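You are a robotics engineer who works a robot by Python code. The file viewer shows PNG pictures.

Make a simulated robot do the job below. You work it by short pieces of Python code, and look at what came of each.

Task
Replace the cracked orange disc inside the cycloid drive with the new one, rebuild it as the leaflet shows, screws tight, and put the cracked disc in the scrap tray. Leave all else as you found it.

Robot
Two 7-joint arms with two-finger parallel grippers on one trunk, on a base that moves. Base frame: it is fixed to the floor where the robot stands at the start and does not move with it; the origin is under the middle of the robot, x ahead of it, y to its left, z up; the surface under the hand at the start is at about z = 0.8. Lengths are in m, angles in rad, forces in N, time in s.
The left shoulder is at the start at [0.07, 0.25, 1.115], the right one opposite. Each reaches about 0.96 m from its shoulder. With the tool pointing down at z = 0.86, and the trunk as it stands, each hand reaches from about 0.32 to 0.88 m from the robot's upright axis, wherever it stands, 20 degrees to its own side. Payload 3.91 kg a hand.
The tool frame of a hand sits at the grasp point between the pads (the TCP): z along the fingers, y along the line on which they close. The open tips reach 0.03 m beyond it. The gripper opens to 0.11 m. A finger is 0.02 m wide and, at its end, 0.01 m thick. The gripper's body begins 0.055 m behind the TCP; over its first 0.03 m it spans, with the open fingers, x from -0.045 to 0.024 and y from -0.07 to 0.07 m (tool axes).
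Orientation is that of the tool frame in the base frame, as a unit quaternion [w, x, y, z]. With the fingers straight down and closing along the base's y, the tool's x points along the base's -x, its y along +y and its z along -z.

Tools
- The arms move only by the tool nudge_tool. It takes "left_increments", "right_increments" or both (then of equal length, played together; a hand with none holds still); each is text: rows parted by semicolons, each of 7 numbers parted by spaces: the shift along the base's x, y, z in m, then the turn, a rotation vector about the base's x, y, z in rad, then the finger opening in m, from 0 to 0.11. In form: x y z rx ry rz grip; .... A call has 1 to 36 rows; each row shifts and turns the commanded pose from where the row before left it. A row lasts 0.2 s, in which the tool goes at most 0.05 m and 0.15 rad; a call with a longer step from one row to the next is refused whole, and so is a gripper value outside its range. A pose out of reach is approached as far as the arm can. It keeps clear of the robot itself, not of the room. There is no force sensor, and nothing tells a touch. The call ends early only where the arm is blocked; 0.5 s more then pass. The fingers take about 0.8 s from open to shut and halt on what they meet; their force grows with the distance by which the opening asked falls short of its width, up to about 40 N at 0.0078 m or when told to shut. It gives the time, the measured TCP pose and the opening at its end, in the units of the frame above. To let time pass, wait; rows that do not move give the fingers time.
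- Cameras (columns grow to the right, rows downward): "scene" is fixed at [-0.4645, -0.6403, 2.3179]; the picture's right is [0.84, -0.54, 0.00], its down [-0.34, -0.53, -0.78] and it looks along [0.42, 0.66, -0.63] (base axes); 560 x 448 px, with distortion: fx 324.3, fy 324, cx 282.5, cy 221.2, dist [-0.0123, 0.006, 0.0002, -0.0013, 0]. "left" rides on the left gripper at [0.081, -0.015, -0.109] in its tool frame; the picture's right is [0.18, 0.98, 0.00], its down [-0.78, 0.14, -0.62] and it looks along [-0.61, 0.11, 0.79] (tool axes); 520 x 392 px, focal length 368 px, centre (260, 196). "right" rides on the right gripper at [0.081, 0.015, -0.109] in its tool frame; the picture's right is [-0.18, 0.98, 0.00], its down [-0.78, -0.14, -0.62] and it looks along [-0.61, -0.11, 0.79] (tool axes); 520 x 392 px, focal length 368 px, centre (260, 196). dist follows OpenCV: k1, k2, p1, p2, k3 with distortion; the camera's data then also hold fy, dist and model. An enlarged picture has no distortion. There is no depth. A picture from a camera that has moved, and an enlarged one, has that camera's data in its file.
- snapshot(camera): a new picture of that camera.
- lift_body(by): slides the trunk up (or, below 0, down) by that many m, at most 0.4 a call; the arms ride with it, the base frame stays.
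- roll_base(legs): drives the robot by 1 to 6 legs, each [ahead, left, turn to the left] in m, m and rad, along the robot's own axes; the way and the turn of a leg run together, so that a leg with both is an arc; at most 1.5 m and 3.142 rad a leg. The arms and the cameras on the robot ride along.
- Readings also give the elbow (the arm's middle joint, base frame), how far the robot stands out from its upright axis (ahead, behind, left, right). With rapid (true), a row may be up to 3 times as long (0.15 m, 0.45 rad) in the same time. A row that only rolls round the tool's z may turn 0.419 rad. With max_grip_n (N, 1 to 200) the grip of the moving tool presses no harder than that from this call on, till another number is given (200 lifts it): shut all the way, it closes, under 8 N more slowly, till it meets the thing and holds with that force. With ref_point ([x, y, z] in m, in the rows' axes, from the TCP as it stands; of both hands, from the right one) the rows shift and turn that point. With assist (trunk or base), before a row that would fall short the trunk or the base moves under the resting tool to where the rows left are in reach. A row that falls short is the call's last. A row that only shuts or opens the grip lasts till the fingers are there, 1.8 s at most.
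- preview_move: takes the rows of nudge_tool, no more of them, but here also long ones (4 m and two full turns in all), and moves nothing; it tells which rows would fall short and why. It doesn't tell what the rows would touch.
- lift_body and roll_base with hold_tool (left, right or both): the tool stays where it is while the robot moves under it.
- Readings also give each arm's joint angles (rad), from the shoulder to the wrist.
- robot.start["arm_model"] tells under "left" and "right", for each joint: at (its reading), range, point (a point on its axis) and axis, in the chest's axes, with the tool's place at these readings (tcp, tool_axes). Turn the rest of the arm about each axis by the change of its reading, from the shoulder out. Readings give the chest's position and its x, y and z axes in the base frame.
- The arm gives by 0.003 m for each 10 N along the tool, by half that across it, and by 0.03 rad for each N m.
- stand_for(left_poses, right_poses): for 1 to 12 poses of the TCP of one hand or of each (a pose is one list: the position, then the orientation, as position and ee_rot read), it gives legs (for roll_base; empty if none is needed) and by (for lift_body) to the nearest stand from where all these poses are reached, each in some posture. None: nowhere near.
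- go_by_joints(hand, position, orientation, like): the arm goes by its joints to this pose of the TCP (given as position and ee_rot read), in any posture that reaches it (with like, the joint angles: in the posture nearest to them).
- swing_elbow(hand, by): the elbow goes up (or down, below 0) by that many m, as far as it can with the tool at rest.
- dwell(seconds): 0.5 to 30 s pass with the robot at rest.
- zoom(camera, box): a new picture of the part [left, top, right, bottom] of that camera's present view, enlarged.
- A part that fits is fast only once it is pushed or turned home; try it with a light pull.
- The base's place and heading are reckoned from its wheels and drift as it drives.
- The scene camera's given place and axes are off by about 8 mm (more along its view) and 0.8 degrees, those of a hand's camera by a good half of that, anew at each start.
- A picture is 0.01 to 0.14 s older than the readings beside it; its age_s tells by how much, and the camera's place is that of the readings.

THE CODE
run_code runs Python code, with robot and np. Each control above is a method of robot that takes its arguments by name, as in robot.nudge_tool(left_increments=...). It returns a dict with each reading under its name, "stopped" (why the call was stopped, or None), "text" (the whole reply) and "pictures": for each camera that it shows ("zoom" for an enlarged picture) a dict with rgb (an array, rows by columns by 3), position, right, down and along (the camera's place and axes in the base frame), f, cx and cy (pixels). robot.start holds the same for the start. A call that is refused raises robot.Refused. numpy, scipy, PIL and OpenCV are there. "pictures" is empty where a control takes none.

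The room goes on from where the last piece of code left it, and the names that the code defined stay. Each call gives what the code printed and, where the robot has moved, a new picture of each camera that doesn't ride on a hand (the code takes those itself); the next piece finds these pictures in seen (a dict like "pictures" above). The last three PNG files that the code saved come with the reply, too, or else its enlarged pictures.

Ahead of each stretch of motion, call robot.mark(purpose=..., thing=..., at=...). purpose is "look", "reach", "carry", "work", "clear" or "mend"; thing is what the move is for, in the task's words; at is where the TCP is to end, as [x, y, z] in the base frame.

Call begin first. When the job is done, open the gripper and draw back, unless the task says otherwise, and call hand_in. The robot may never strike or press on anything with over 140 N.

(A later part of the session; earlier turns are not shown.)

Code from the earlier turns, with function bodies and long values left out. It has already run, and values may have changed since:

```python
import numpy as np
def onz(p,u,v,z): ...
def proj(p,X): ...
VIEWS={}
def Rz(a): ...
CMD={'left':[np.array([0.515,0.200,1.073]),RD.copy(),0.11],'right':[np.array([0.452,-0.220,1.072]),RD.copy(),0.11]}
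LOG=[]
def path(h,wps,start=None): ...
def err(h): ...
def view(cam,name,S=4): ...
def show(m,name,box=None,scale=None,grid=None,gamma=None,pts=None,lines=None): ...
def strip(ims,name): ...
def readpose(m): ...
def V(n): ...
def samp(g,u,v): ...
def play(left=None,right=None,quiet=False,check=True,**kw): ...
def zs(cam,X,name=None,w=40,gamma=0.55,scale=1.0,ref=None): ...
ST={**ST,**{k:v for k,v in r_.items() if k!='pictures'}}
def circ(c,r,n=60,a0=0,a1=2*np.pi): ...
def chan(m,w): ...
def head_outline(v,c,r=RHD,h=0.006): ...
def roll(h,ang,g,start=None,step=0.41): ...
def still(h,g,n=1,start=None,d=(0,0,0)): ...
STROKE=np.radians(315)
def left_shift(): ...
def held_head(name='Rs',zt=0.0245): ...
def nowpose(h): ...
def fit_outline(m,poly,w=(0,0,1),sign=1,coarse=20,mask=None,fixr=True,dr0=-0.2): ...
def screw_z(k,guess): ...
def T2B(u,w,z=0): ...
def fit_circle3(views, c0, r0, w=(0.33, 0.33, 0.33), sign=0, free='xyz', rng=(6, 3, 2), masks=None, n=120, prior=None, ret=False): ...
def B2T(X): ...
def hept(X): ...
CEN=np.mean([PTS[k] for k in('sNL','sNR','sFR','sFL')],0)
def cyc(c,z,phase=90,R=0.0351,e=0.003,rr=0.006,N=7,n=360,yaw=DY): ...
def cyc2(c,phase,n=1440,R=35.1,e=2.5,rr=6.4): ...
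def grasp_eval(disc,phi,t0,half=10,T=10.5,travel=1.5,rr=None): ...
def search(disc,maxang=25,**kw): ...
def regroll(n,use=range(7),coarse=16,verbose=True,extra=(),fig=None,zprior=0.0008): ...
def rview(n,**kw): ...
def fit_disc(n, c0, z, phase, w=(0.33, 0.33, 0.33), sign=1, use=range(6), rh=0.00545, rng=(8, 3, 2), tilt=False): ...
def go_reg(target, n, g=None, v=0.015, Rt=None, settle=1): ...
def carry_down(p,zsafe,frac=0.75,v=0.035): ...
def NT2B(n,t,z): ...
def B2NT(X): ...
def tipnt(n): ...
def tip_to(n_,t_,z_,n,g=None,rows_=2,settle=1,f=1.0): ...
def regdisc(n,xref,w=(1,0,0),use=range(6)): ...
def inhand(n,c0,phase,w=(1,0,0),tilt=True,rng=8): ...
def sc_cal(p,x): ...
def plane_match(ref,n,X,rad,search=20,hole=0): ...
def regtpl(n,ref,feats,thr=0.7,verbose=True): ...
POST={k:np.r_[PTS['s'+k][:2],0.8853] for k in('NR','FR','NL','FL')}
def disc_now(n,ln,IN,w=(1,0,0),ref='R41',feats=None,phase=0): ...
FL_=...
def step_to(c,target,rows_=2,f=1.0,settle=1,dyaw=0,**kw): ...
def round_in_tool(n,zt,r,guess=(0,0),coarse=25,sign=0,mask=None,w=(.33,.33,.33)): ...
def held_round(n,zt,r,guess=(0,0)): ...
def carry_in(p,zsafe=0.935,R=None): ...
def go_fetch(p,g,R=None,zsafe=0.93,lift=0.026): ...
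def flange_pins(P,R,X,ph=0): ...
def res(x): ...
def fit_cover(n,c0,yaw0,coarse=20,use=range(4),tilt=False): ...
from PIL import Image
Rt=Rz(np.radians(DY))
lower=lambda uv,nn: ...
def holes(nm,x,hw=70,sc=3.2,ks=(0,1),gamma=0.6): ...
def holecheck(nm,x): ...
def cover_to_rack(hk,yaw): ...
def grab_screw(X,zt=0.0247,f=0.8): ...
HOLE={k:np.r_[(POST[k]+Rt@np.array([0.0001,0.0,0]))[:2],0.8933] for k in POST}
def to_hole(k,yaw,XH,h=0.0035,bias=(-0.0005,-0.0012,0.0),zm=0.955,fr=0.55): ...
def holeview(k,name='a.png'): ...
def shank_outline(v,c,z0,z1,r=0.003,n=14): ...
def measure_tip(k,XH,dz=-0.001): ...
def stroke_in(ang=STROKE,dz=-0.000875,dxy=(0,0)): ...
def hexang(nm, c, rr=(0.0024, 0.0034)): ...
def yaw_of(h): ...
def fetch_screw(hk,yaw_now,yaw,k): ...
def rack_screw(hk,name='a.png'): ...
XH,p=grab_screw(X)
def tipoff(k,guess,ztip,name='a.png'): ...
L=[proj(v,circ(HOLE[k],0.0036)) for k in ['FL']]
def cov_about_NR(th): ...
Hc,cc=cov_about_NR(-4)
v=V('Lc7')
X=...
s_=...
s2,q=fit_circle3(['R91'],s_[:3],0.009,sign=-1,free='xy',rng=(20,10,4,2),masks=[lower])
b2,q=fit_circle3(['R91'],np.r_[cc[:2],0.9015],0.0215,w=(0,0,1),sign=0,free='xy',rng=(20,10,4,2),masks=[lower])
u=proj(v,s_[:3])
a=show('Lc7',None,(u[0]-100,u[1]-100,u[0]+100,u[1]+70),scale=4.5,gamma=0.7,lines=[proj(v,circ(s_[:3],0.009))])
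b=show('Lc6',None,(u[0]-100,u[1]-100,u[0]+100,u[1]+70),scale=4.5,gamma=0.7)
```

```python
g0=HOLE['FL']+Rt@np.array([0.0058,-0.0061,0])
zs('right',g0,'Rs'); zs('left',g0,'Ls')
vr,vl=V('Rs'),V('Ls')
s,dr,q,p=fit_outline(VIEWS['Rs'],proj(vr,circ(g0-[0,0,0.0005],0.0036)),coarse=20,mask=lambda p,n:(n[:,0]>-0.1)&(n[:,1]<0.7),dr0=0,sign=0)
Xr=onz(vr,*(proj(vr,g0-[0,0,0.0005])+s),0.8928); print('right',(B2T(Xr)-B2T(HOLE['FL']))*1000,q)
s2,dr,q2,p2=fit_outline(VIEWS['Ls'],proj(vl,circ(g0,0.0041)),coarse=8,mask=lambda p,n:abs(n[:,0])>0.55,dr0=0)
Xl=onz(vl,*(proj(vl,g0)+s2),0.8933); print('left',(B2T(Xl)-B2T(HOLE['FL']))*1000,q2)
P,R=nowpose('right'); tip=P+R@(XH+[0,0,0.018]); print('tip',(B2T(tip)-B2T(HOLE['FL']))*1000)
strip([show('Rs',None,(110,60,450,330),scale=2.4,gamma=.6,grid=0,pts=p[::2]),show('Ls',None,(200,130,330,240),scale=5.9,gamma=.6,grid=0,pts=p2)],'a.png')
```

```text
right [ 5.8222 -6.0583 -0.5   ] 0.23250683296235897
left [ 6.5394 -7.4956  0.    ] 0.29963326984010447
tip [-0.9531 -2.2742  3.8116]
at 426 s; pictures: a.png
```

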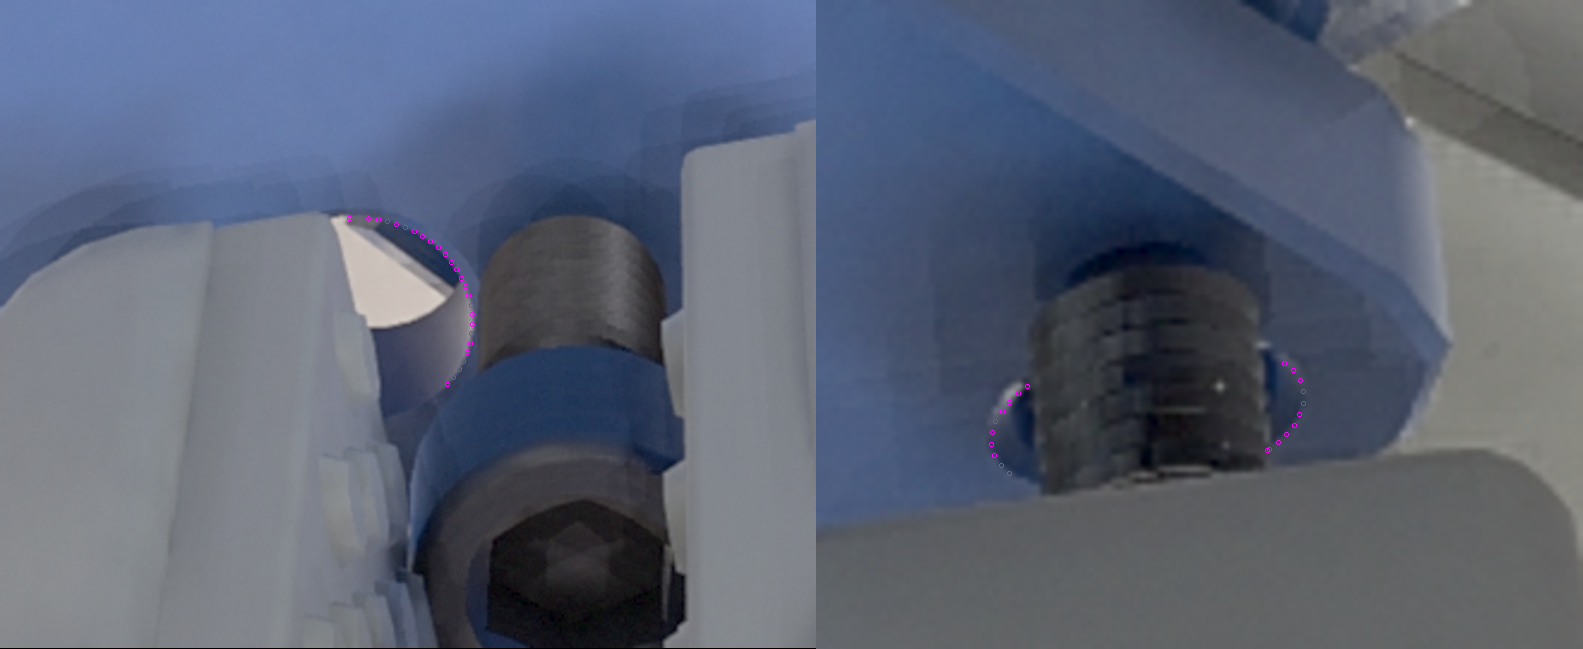

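```python
robot.mark(purpose='mend',thing='blue cover, swung out of line',at=[HOLE['FL'][0],HOLE['FL'][1],0.930])
d=Rt@np.array([0.0053,-0.0040,-0.0006])
play(right=path('right',[dict(d=d,n=2,ease=False),dict(n=1)]))
HOLE['tmp']=np.r_[Xr[:2],0.8933]
o=measure_tip('tmp',XH)
```

```text
t=426.7 right pos [0.6956 0.0148 0.9383] err mm [-1.2  2.3 -0.3] rot [ 0.0006 -0.0019  0.0015] open 0.0084 q [1.555, 0.131, -1.484, 1.115, -1.625, 1.637, -2.808]
by readings [-1.1415  1.8524  1.6295]
Rs hole shift [12.1  3.7] q 0.13 dir [-0.43  0.9 ] off 0.80
Ls hole shift [-2.   0.9] q 0.39 dir [0.75 0.66] off 0.72
axis - hole mm [0.13 0.95]
at 427 s; pictures: scene, a.png
```

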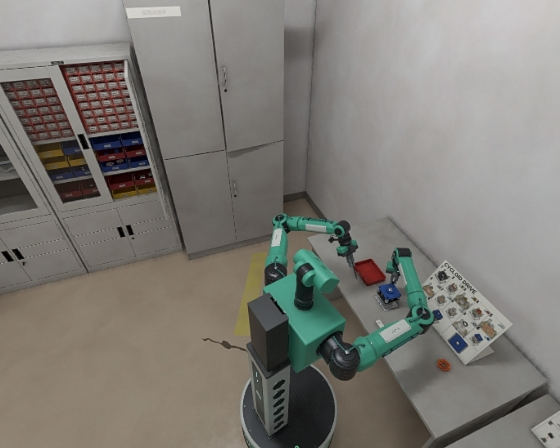

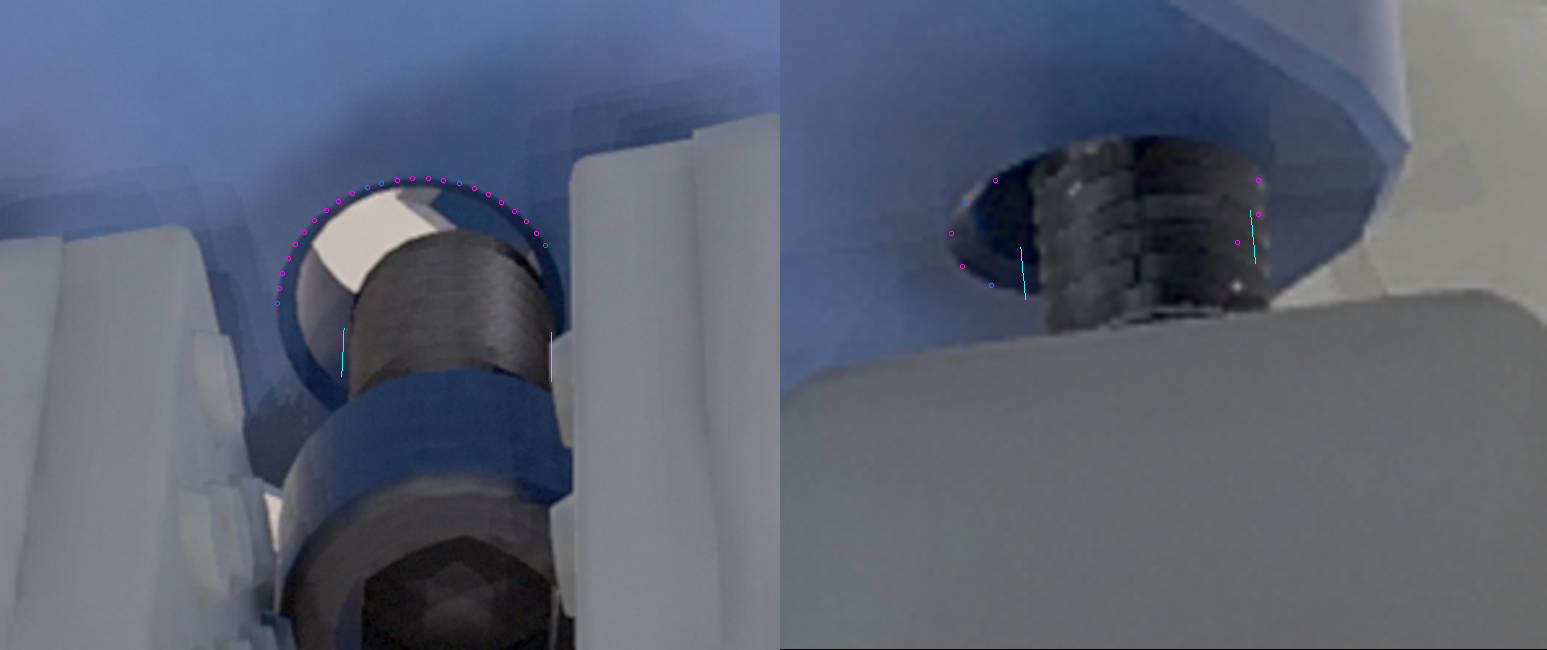

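```python
play(right=path('right',[dict(d=(-0.0003,-0.0010,-0.0004),n=1),dict(d=(0,0,-0.0063),n=3,ease=False),dict(n=1)]))
holeview('tmp'); XH2,p=held_head('Rh'); print(XH*1000)
P,R=nowpose('right'); print((P+R@(XH2+[0,0,0.018])-HOLE['tmp'])*1000)
```

```text
t=427.7 right pos [0.6962 0.0124 0.9322] err mm [-0.3  0.9  0.3] rot [-0.0013 -0.0025  0.0015] open 0.0084 q [1.548, 0.136, -1.487, 1.121, -1.628, 1.63, -2.808]
held head mm [-0.5593  0.1767 24.5   ] dr -0.20 q 0.31
[-0.5862  0.1769 24.7   ]
[-1.2228 -0.4395 -3.4298]
at 428 s; pictures: scene, a.png
```

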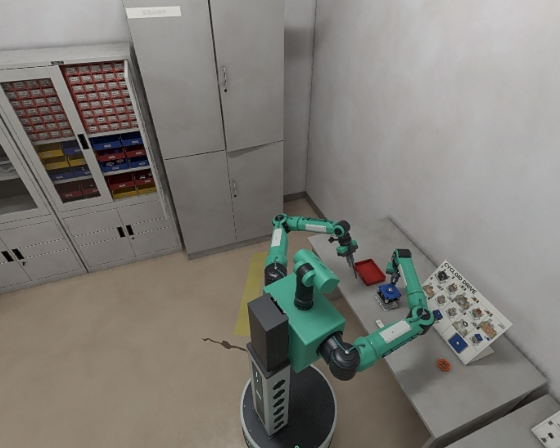

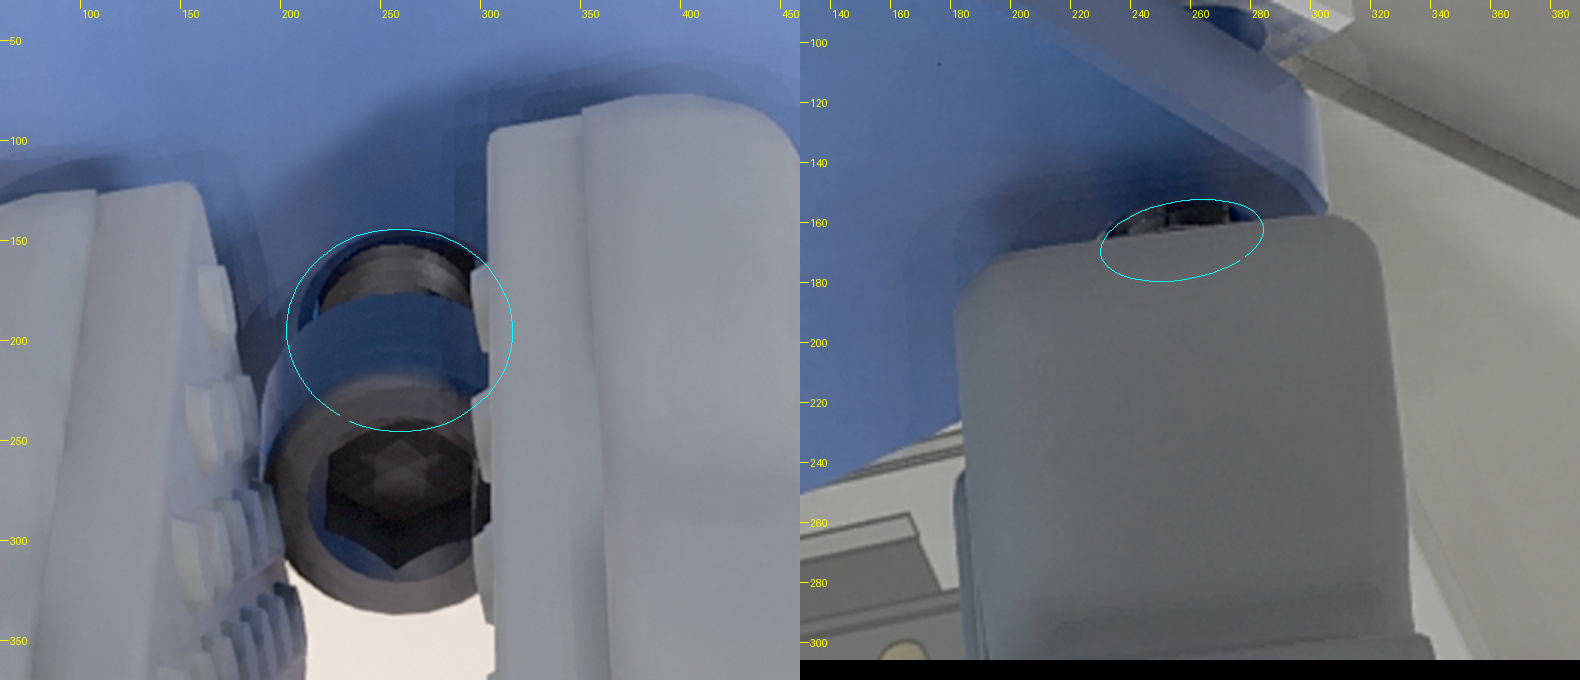

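```python
d=Rt@np.array([-0.0060,0.0062,-0.0005])
play(right=path('right',[dict(d=d,n=4),dict(n=1)]))
def cover_state(nm,ref='Lc6',ks=('NL','FR')):
    view('left',nm); regtpl(nm,'L15',FL_,verbose=False); v=V(nm); out={}; L=[]
    for k in ks:
        c=HOLE[k]-[0,0,0.0005]
        s,dr,q,p=fit_outline(VIEWS[nm],proj(v,circ(c,0.0036)),coarse=22,dr0=0)
        X=onz(v,*(proj(v,c)+s),0.8928); out[k]=(B2T(X)-B2T(HOLE[k]))[:2]*1000; L.append(p)
        print(nm,k,np.round(out[k],2),'across %.2f along %.2f q %.2f'%(out[k].sum()/2**.5,(out[k][0]-out[k][1])/2**.5,q))
    s_,q=fit_circle3([nm],T2B(0.0,-0.0005,0.9077),0.009,sign=-1,free='xy',rng=(7,4,2),masks=[lower]); print(nm,'shaft',B2T(s_[:3])*1000,q)
    return show(nm,None,box=(1260,200,1860,700),gamma=0.7,scale=1.6,lines=[proj(v,circ(HOLE[k]-[0,0,0.0005],0.0036)) for k in HOLE])
v=V('Lc6')
for k in HOLE:
    if k=='tmp': continue
    c=HOLE[k]-[0,0,0.0005]; s,dr,q,p=fit_outline(VIEWS['Lc6'],proj(v,circ(c,0.0036)),coarse=8,dr0=0); X=onz(v,*(proj(v,c)+s),0.8928); print('Lc6',k,np.round((B2T(X)-B2T(HOLE[k]))[:2]*1000,2))
HOLE.pop('tmp')
a=cover_state('Lc8'); XH2,p=held_head('Rh'); zs('right',HOLE['FL'],'Rs')
strip([a,show('Rs',None,(60,30,460,370),scale=2,gamma=.6,grid=50,lines=[proj(V('Rs'),circ(HOLE['FL'],0.0042))])],'a.png')
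```

```text
t=429.0 right pos [0.6922 0.0194 0.9306] err mm [ 0.3  0.6 -0.8] rot [-0.0032 -0.0032 -0.0004] open 0.0083 q [1.548, 0.124, -1.491, 1.124, -1.632, 1.632, -2.791]
Lc6 NR [-0.03 -0.1 ]
Lc6 FR [-0.09 -0.29]
Lc6 NL [-0.3   0.13]
Lc6 FL [-0.34 -0.03]
Lc8 NL [1.58 0.81] across 1.69 along 0.54 q 0.21
Lc8 FR [-0.89 -2.52] across -2.41 along 1.15 q 0.53
Lc8 shaft [  1.5268  -1.8691 907.7   ] 0.17318740586459816
held head mm [-0.9734  0.128  24.5   ] dr -0.20 q 0.32
at 429 s; pictures: scene, a.png
```

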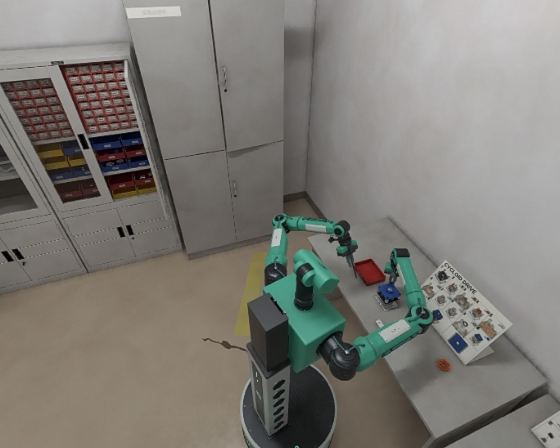

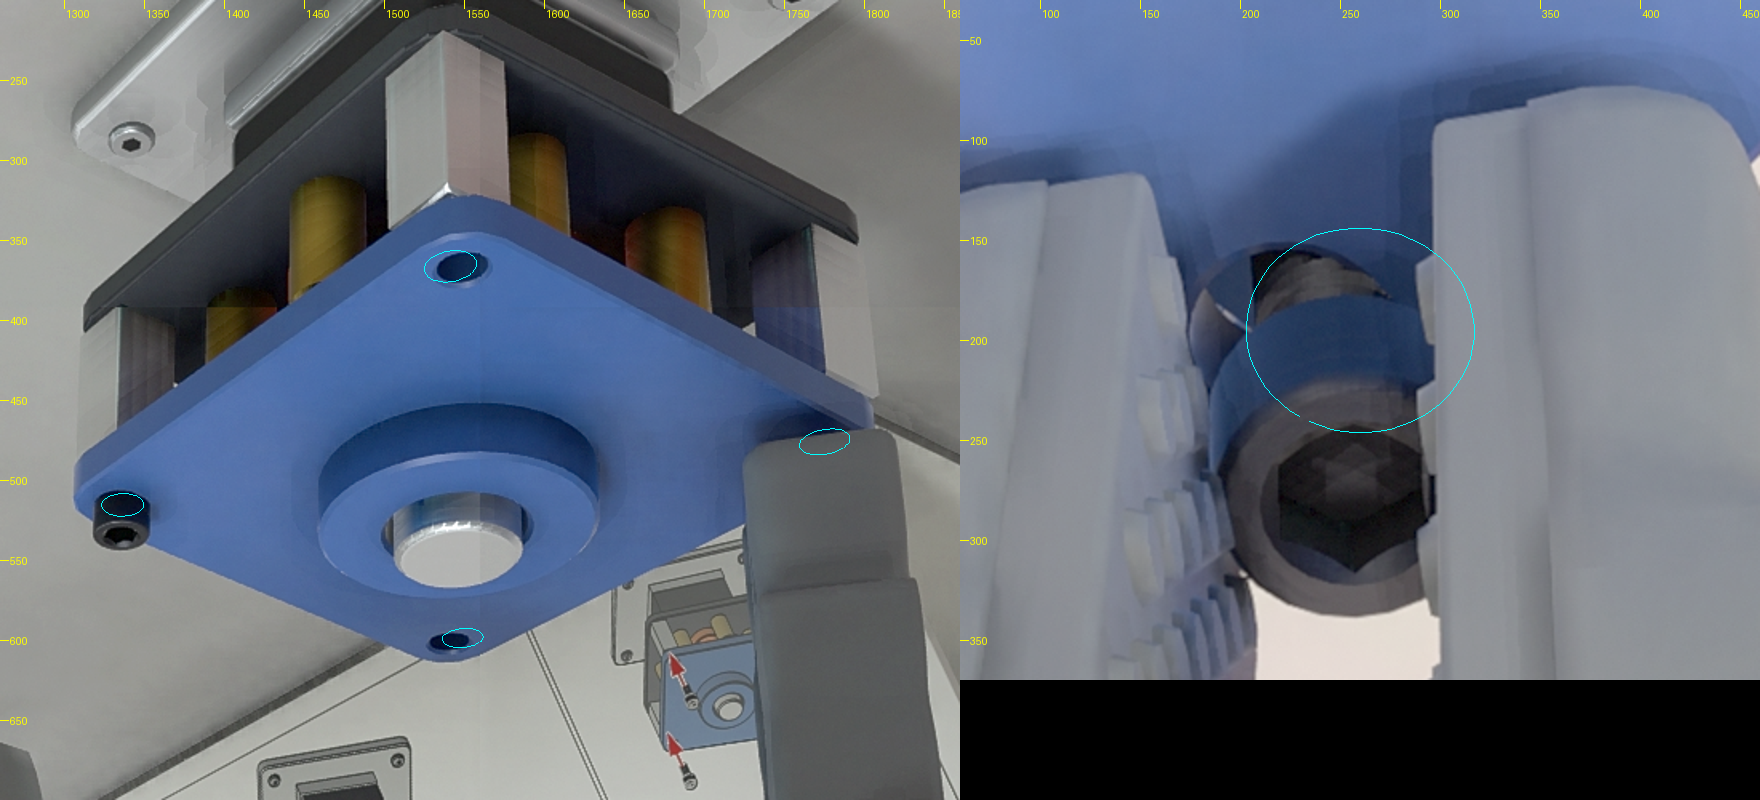

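```python
d=Rt@np.array([-0.0025,0.0026,0.0])
play(right=path('right',[dict(d=d,n=3,ease=False),dict(n=1)]))
a=cover_state('Lc9'); XH2,p=held_head('Rh'); zs('right',HOLE['FL'],'Rs')
strip([a,show('Rs',None,(60,30,460,370),scale=2,gamma=.6,grid=50,lines=[proj(V('Rs'),circ(HOLE['FL'],0.0042))])],'a.png')
```

```text
t=429.9 right pos [0.6921 0.0195 0.9304] err mm [ 2.  -2.4 -1. ] rot [-0.0057 -0.0019 -0.0029] open 0.0082 q [1.548, 0.122, -1.492, 1.124, -1.634, 1.632, -2.786]
Lc9 NL [1.34 0.98] across 1.64 along 0.25 q 0.34
Lc9 FR [-0.95 -2.23] across -2.25 along 0.90 q 0.42
Lc9 shaft [  1.3605  -1.576  907.7   ] 0.11941275538727389
held head mm [-0.974   0.0861 24.5   ] dr -0.20 q 0.36
at 430 s; pictures: scene, a.png
```

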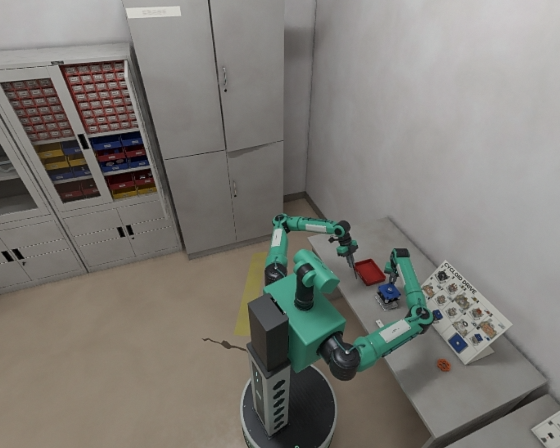

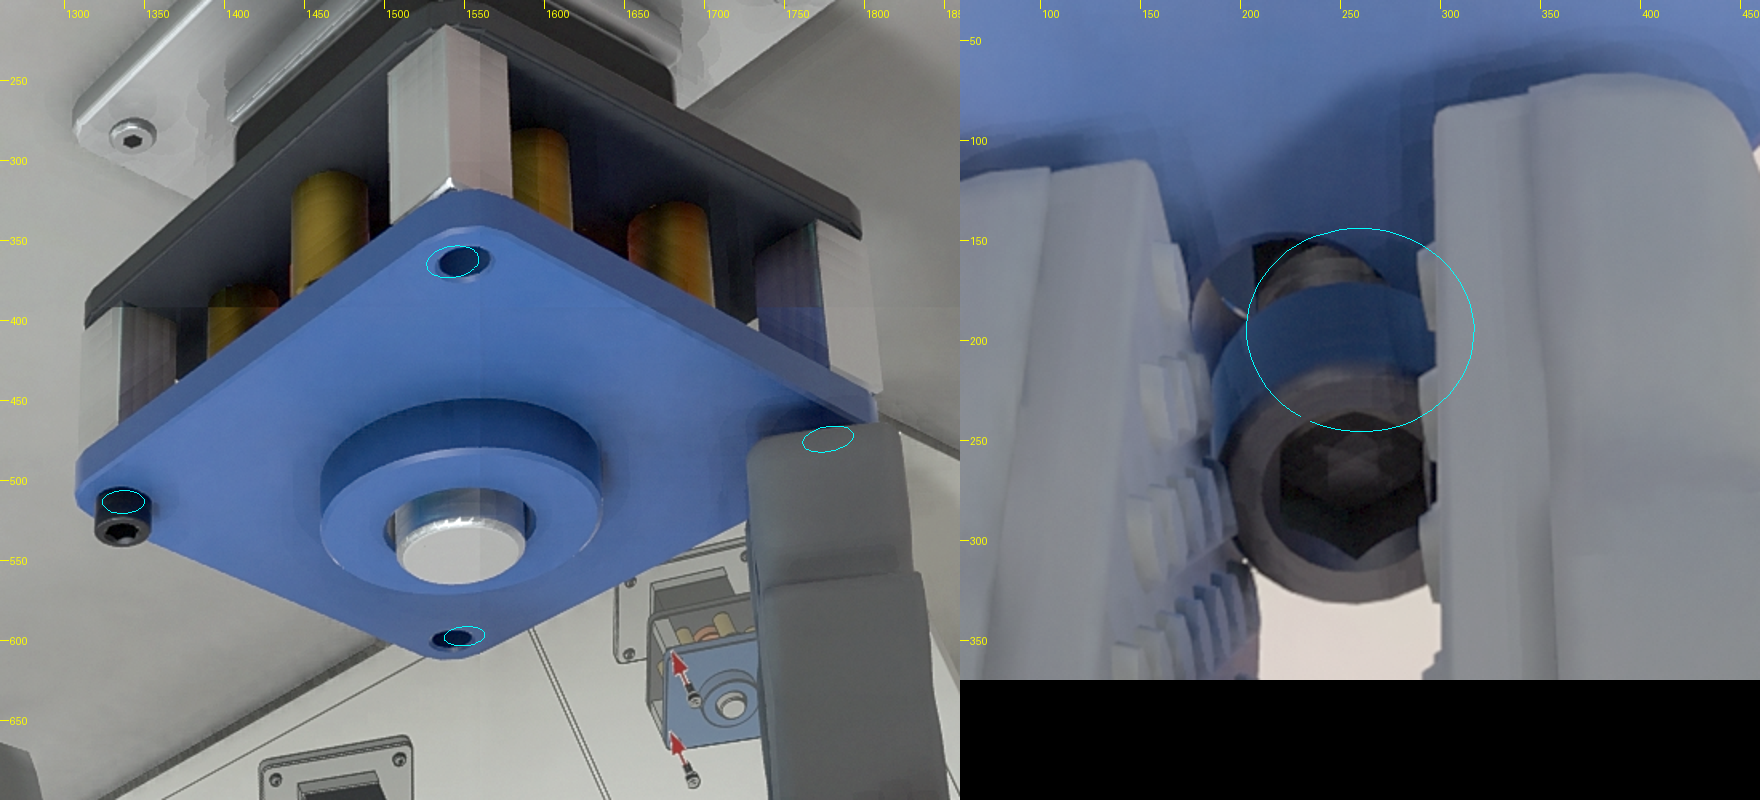

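```python
view('right','R92')
v=V('R92'); m=VIEWS['R92']; P,R=readpose(m); print(P, B2T(P)*1000-B2T(HOLE['FL'])*1000)
s2,q=fit_circle3(['R92'],T2B(0.0014,-0.0016,0.9077),0.009,sign=-1,free='xy',rng=(20,10,4,2),masks=[lower]); print('shaft',B2T(s2[:3])*1000,q)
b2,q=fit_circle3(['R92'],T2B(0.0005,-0.001,0.9015),0.0215,w=(0,0,1),sign=0,free='xy',rng=(20,10,4,2),masks=[lower]); print('boss',B2T(b2[:3])*1000,q)
a=show('R92',None,box=(650,0,1350,700),gamma=0.6,scale=1.3)
zs('left',POST['FL']+[0,0,0.004],'Ls'); b=show('Ls',None,(110,46,410,346),scale=3,gamma=.6,grid=0)
strip([a,b],'a.png')
ims=[zs('left',POST[k]+[0,0,0.003],gamma=0.6,scale=1.3) for k in ['NR','NL']]
strip(ims,'b.png')
for L in LOG[-5:]: print(L[0]['t'],L[0]['right_position'],np.round(L[1]['right'][0],4),L[0].get('chest_position'),L[0]['right_joint angles'])
print([k for k in ST.keys()])
```

```text
[0.692  0.0189 0.931 ] [-1.3099 -1.4103 37.6543]
shaft [  1.6925  -0.8833 907.7   ] 0.4088550389135653
boss [  0.6678  -0.7041 901.5   ] 0.3599027358545257
425.8 [0.6908, 0.0178, 0.9397] [0.6925 0.0175 0.9392] None [1.557, 0.129, -1.482, 1.127, -1.623, 1.641, -2.791]
426.7 [0.6956, 0.0148, 0.9383] [0.6968 0.0125 0.9386] None [1.555, 0.131, -1.484, 1.115, -1.625, 1.637, -2.808]
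427.7 [0.6962, 0.0124, 0.9322] [0.6965 0.0115 0.9319] None [1.548, 0.136, -1.487, 1.121, -1.628, 1.63, -2.808]
429.0 [0.6922, 0.0194, 0.9306] [0.6919 0.0188 0.9314] None [1.548, 0.124, -1.491, 1.124, -1.632, 1.632, -2.791]
429.9 [0.6921, 0.0195, 0.9304] [0.6901 0.0219 0.9314] None [1.548, 0.122, -1.492, 1.124, -1.634, 1.632, -2.786]
['stopped', 'text', 't', 'left_position', 'left_ee_rot', 'left_opening', 'left_joint angles', 'left_elbow', 'right_position', 'right_ee_rot', 'right_opening', 'right_joint angles', 'right_elbow', 'trunk travel left (down, up)', 'robot x, y, heading', 'stands out', 'chest position', 'chest axes', 'pictures', 'arm_model', "left joints allow a turn about the tool's z of", "right joints allow a turn about the tool's z of", 'right hand out of reach, approached as far as the arm can']
at 430 s; pictures: a.png, b.png
```

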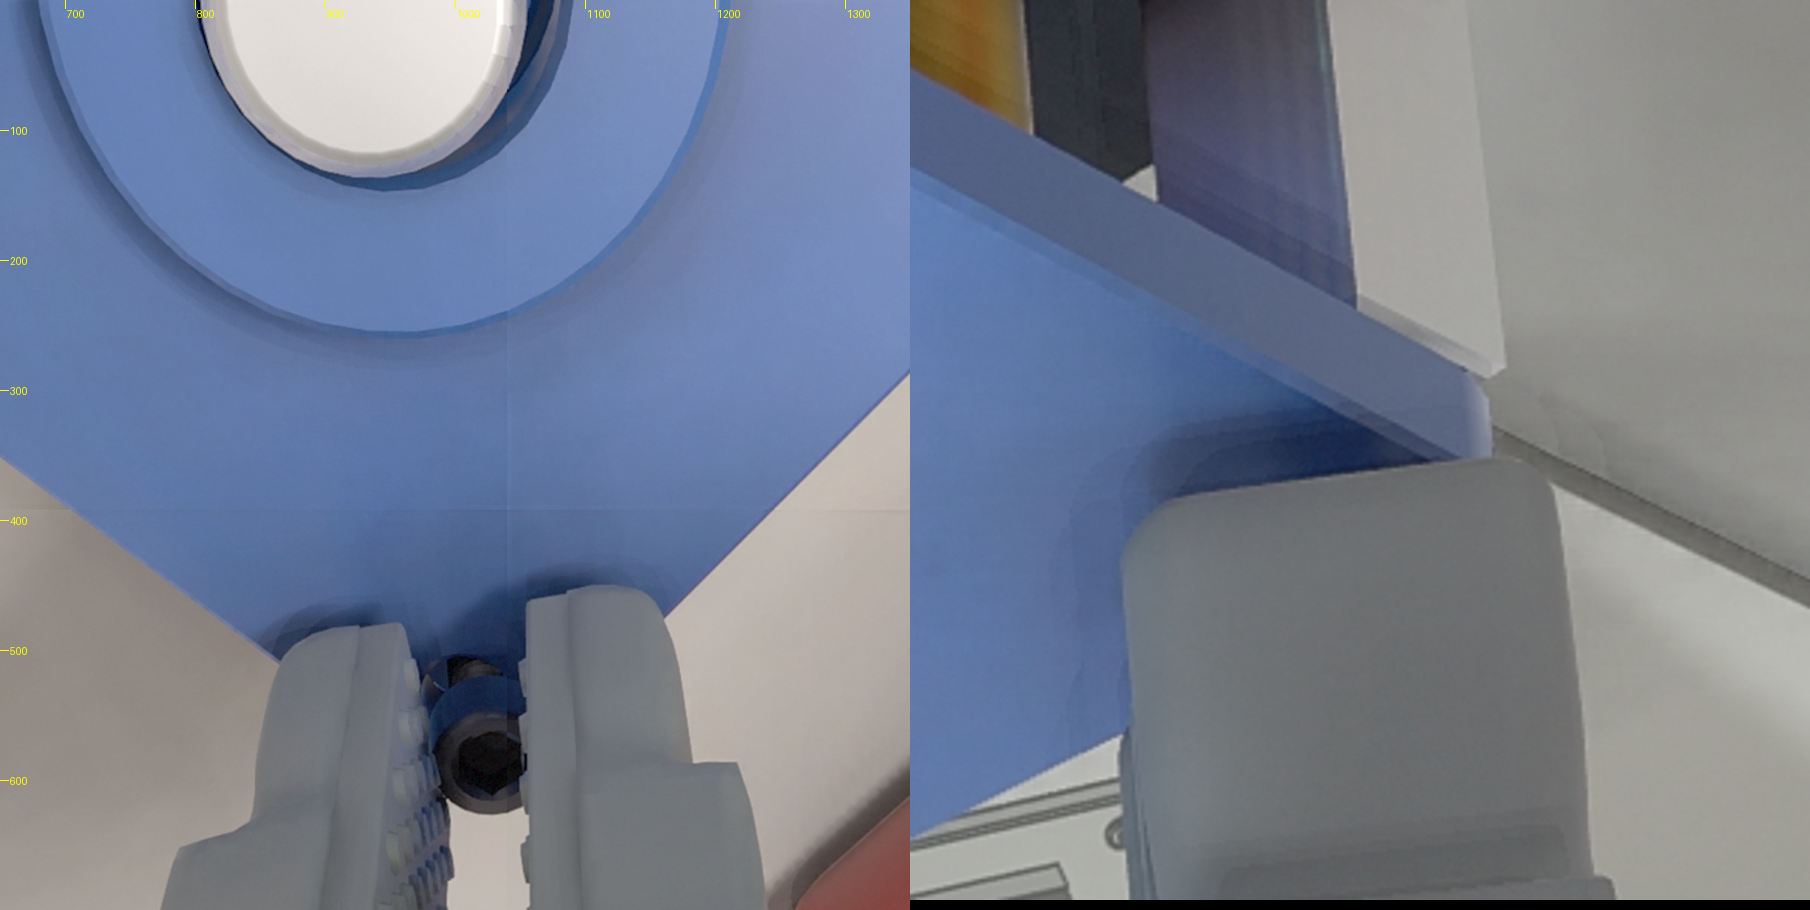

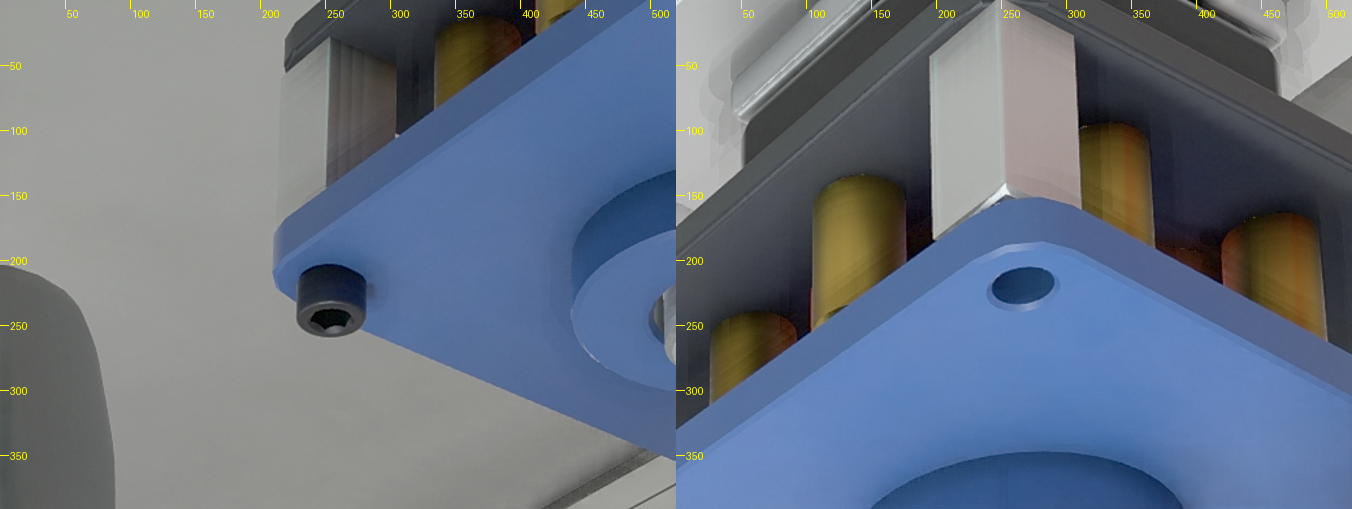

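```python
d=Rt@np.array([-0.0014,0.0014,0.0005])
play(right=path('right',[dict(d=d,n=2,ease=False),dict(n=2)]))
a=cover_state('Lc10'); XH2,p=held_head('Rh'); zs('right',HOLE['FL'],'Rs')
strip([a,show('Rs',None,(60,30,460,370),scale=2,gamma=.6,grid=50,lines=[proj(V('Rs'),circ(HOLE['FL'],0.0042))])],'a.png')
```

```text
t=430.8 right pos [0.692  0.0196 0.9303] err mm [ 3.  -4.  -1.6] rot [-0.0088 -0.0051 -0.0048] open 0.0082 q [1.55, 0.12, -1.492, 1.126, -1.635, 1.634, -2.782]
Lc10 NL [1.39 0.87] across 1.59 along 0.37 q 0.29
Lc10 FR [-0.93 -2.12] across -2.16 along 0.85 q 0.52
Lc10 shaft [  1.4259  -1.6857 907.7   ] 0.0962744060144479
held head mm [-0.972   0.0512 24.5   ] dr -0.20 q 0.36
at 431 s; pictures: scene, a.png
```

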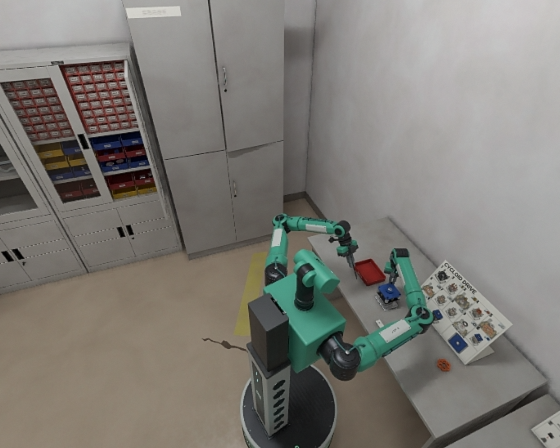

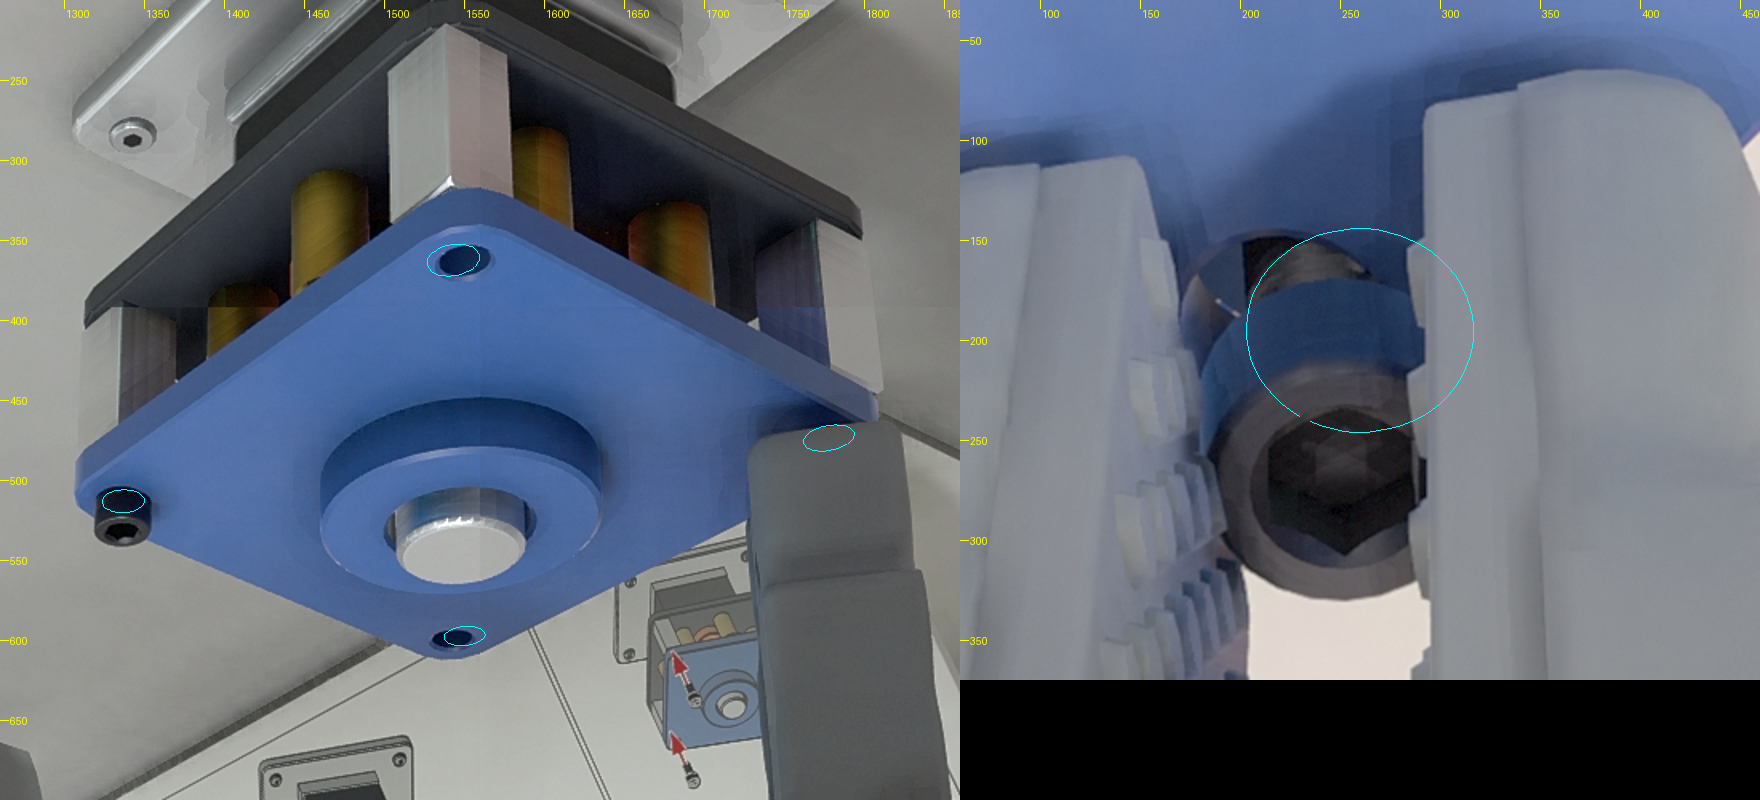

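```python
play(right=path('right',[dict(p=(0.6922,0.0188,0.9305),n=2,ease=False),dict(n=1)]))
a=cover_state('Lc11'); XH2,p=held_head('Rh'); zs('right',HOLE['FL'],'Rs')
v=V('Rs'); P,R=readpose(VIEWS['Rs']); hc=P+R@XH2
print('head rel hole',(B2T(hc)-B2T(HOLE['FL']))*1000)
L=[proj(v,circ(np.r_[hc[:2],0.8933],0.003)),proj(v,circ(hc-[0,0,0.006],0.00485))]
b=show('Rs',None,(150,120,350,340),scale=4,gamma=.5,grid=50)
c=show('Rs',None,(150,120,350,340),scale=4,gamma=.5,grid=50,lines=L)
strip([b,c],'a.png')
```

```text
t=431.5 right pos [0.6922 0.0198 0.9297] err mm [ 0.   1.  -0.8] rot [-0.007   0.0019 -0.0004] open 0.0082 q [1.546, 0.124, -1.491, 1.121, -1.63, 1.632, -2.793]
Lc11 NL [1.38 0.83] across 1.56 along 0.39 q 0.34
Lc11 FR [-1.05 -2.2 ] across -2.30 along 0.82 q 0.48
Lc11 shaft [  1.3619  -1.709  907.7   ] 0.13416177073035623
held head mm [-0.9647  0.0898 24.5   ] dr -0.20 q 0.32
head rel hole [-0.253  -0.7263 12.1736]
at 432 s; pictures: scene, a.png
```

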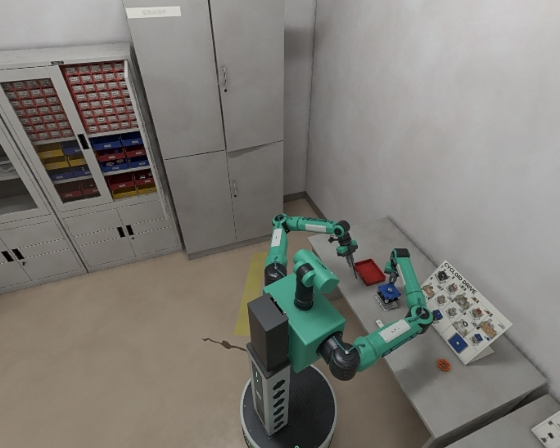

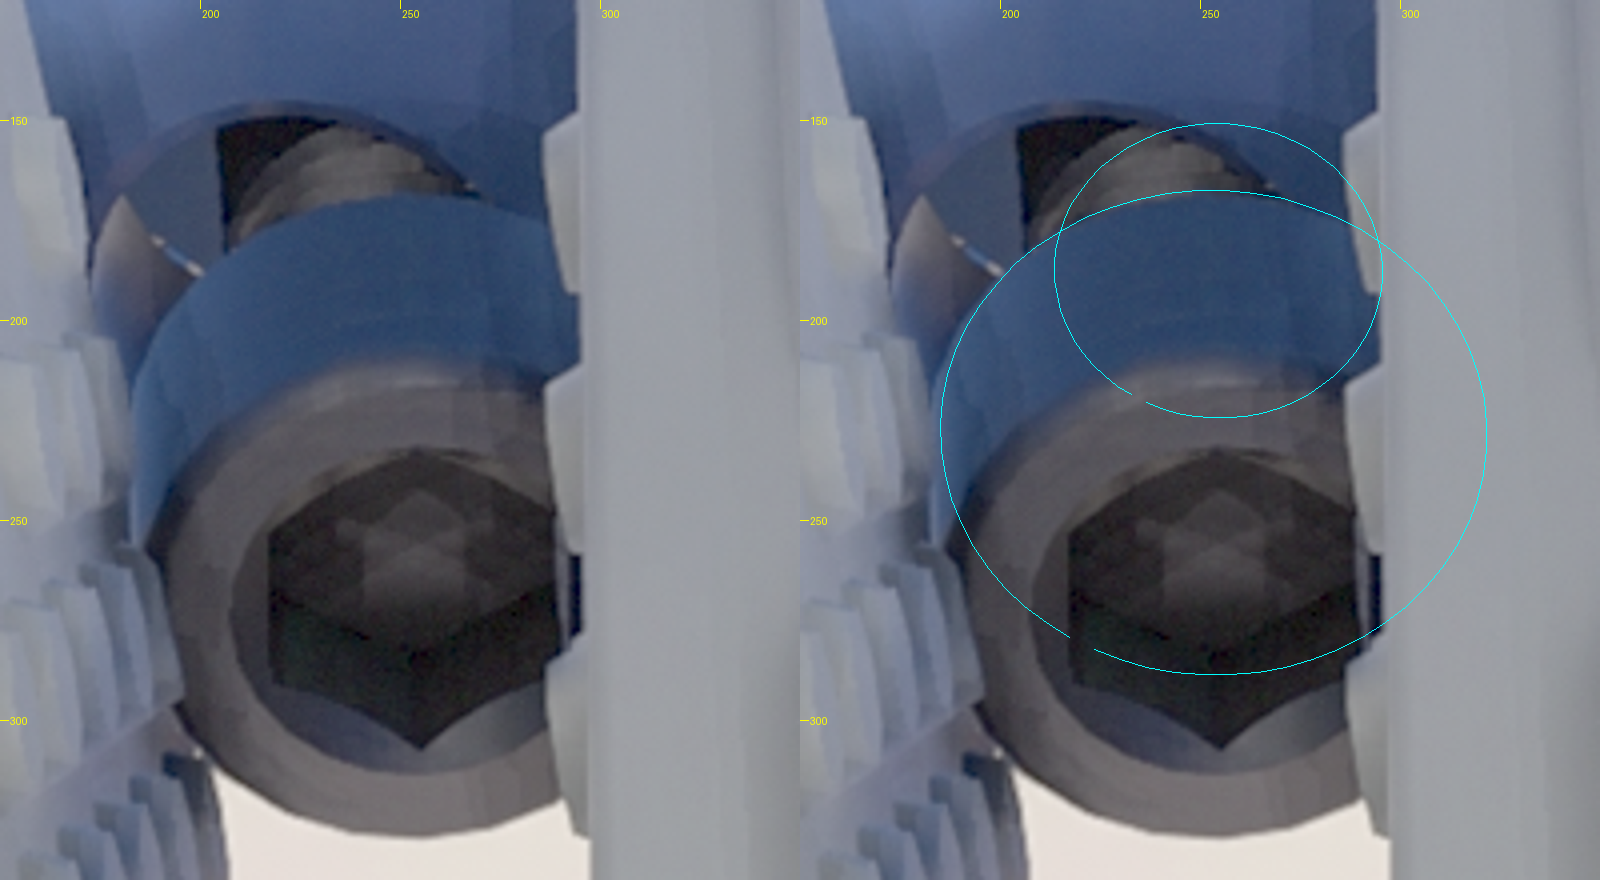

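```python
def first_stroke(XH,dz=-0.0014,ang=STROKE):
    P0,R0,_=CMD['right']; S=P0+R0@np.array([XH[0],0,0]); n=int(np.ceil(ang/0.41)); wt=np.ones(n+1); wt[0]=wt[-1]=.5; s=np.cumsum(wt)/wt.sum()
    a=[(S-Rz(-ang*t)@(S-P0)+[0,0,dz*min(1,0.3+0.7*t)],Rz(-ang*t)@R0,0.0) for t in s]
    play(right=a,rapid=True); return S-CMD['right'][0]
def look_screw(k,g):
    g,p=screw_z('s'+k,g); zs('right',HOLE[k]+[0,0,0.006+g],'Rs')
    return g,Image.fromarray(np.vstack([np.array(show('Rs',None,(110,60,410,330),scale=1.6,gamma=.6,grid=0)),np.array(show('Ls',None,(200,130,320,240),scale=4,gamma=.6,grid=0,lines=[p]))]))
robot.mark(purpose='work',thing='screw in the far left corner',at=[HOLE['FL'][0],HOLE['FL'][1],0.927])
dS=first_stroke(XH2); print(dS*1000)
g,im=look_screw('FL',0.004); im.save('a.png')
XH3,p=held_head('Rh'); print(hexang('Rs',HOLE['FL']+[0,0,0.006+g]))
```

```text
t=435.1 right pos [0.6936 0.0198 0.9282] err mm [ 0.8  1.4 -0.9] rot [-0.0085  0.0006 -0.0076] open 0.008 q [1.459, 0.11, -1.342, 1.117, -1.773, 1.716, 2.698]
[0.1343 0.9553 1.4   ]
sFL rise mm 4.97 lateral [-0.08 -0.07] q 1.03
held head mm [-0.8559  0.2156 24.5   ] dr -0.20 q 0.29
(17.0, np.float32(18.0), array([0.6928, 0.0193, 0.9043]))
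at 435 s; pictures: scene, a.png
```

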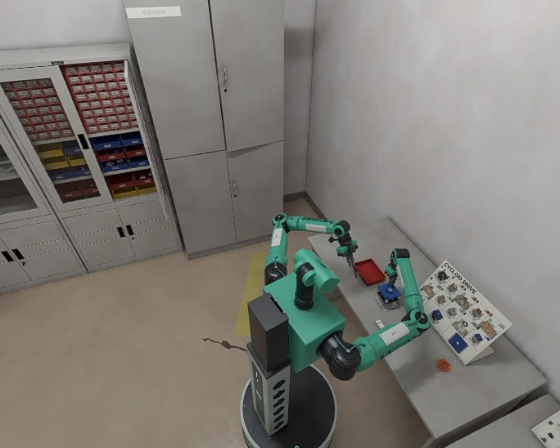

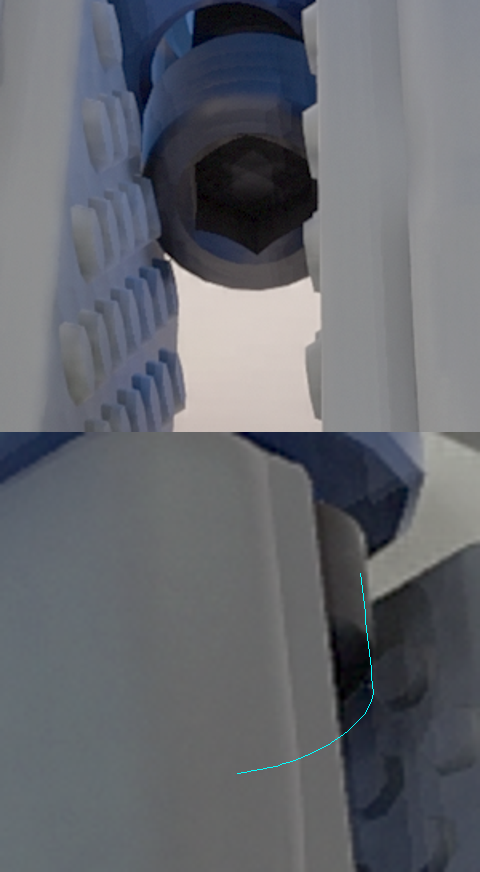

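```python
def stroke_in(ang=STROKE,dz=-0.000875,dxy=(0,0),back=None):
    back=ang if back is None else back
    a=still('right',0.016,1,d=(dxy[0],dxy[1],0)); a+=roll('right',back,0.016,start=a[-1])
    a+=still('right',0.0,1,start=a[-1],d=(0,0,dz)); a+=roll('right',-ang,0.0,start=a[-1])
    play(right=a,quiet=True,check=False)
    e=err('right'); print('t',ST['t'],'err',np.round(e[0],1),np.round(e[1],4),ST['right_opening'],ST['right_position'])
ims=[]; g=0.0036
for i in range(3):
    stroke_in(dz=-0.0008,dxy=(dS[:2]*0.8 if i==0 else (0,0))); g-=0.000875
    zs('right',HOLE['FL']+[0,0,0.006+g],'Rs'); print(hexang('Rs',HOLE['FL']+[0,0,0.006+g])); zs('left',HOLE['FL']+[0,0,0.006+g],'Ls')
    o_=head_outline(V('Ls'),HOLE['FL']+[0,0,0.006+g])+left_shift()
    ims.append(Image.fromarray(np.vstack([np.array(show('Rs',None,(110,60,410,330),scale=1.6,gamma=.6,grid=0)),np.array(show('Ls',None,(200,130,320,240),scale=4,gamma=.6,grid=0,lines=[o_]))])))
strip(ims,'a.png')
```

```text
t 442.5 err [ 0.5  0.4 -2.3] [-0.0039  0.0045  0.0008] 0.0088 [0.6934, 0.0196, 0.926]
(5.0, np.float32(11.8), array([0.6939, 0.0186, 0.902 ]))
t 450.6 err [-0.2  1.5 -2.3] [-0.006  -0.0052 -0.0089] 0.0087 [0.6927, 0.0207, 0.9252]
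(50.0, np.float32(11.0), array([0.6935, 0.0202, 0.9012]))
t 458.3 err [-0.1  1.  -1.9] [-0.0026  0.003  -0.0005] 0.0085 [0.6928, 0.0202, 0.9248]
(33.0, np.float32(9.5), array([0.6936, 0.0201, 0.9003]))
at 458 s; pictures: scene, a.png
```

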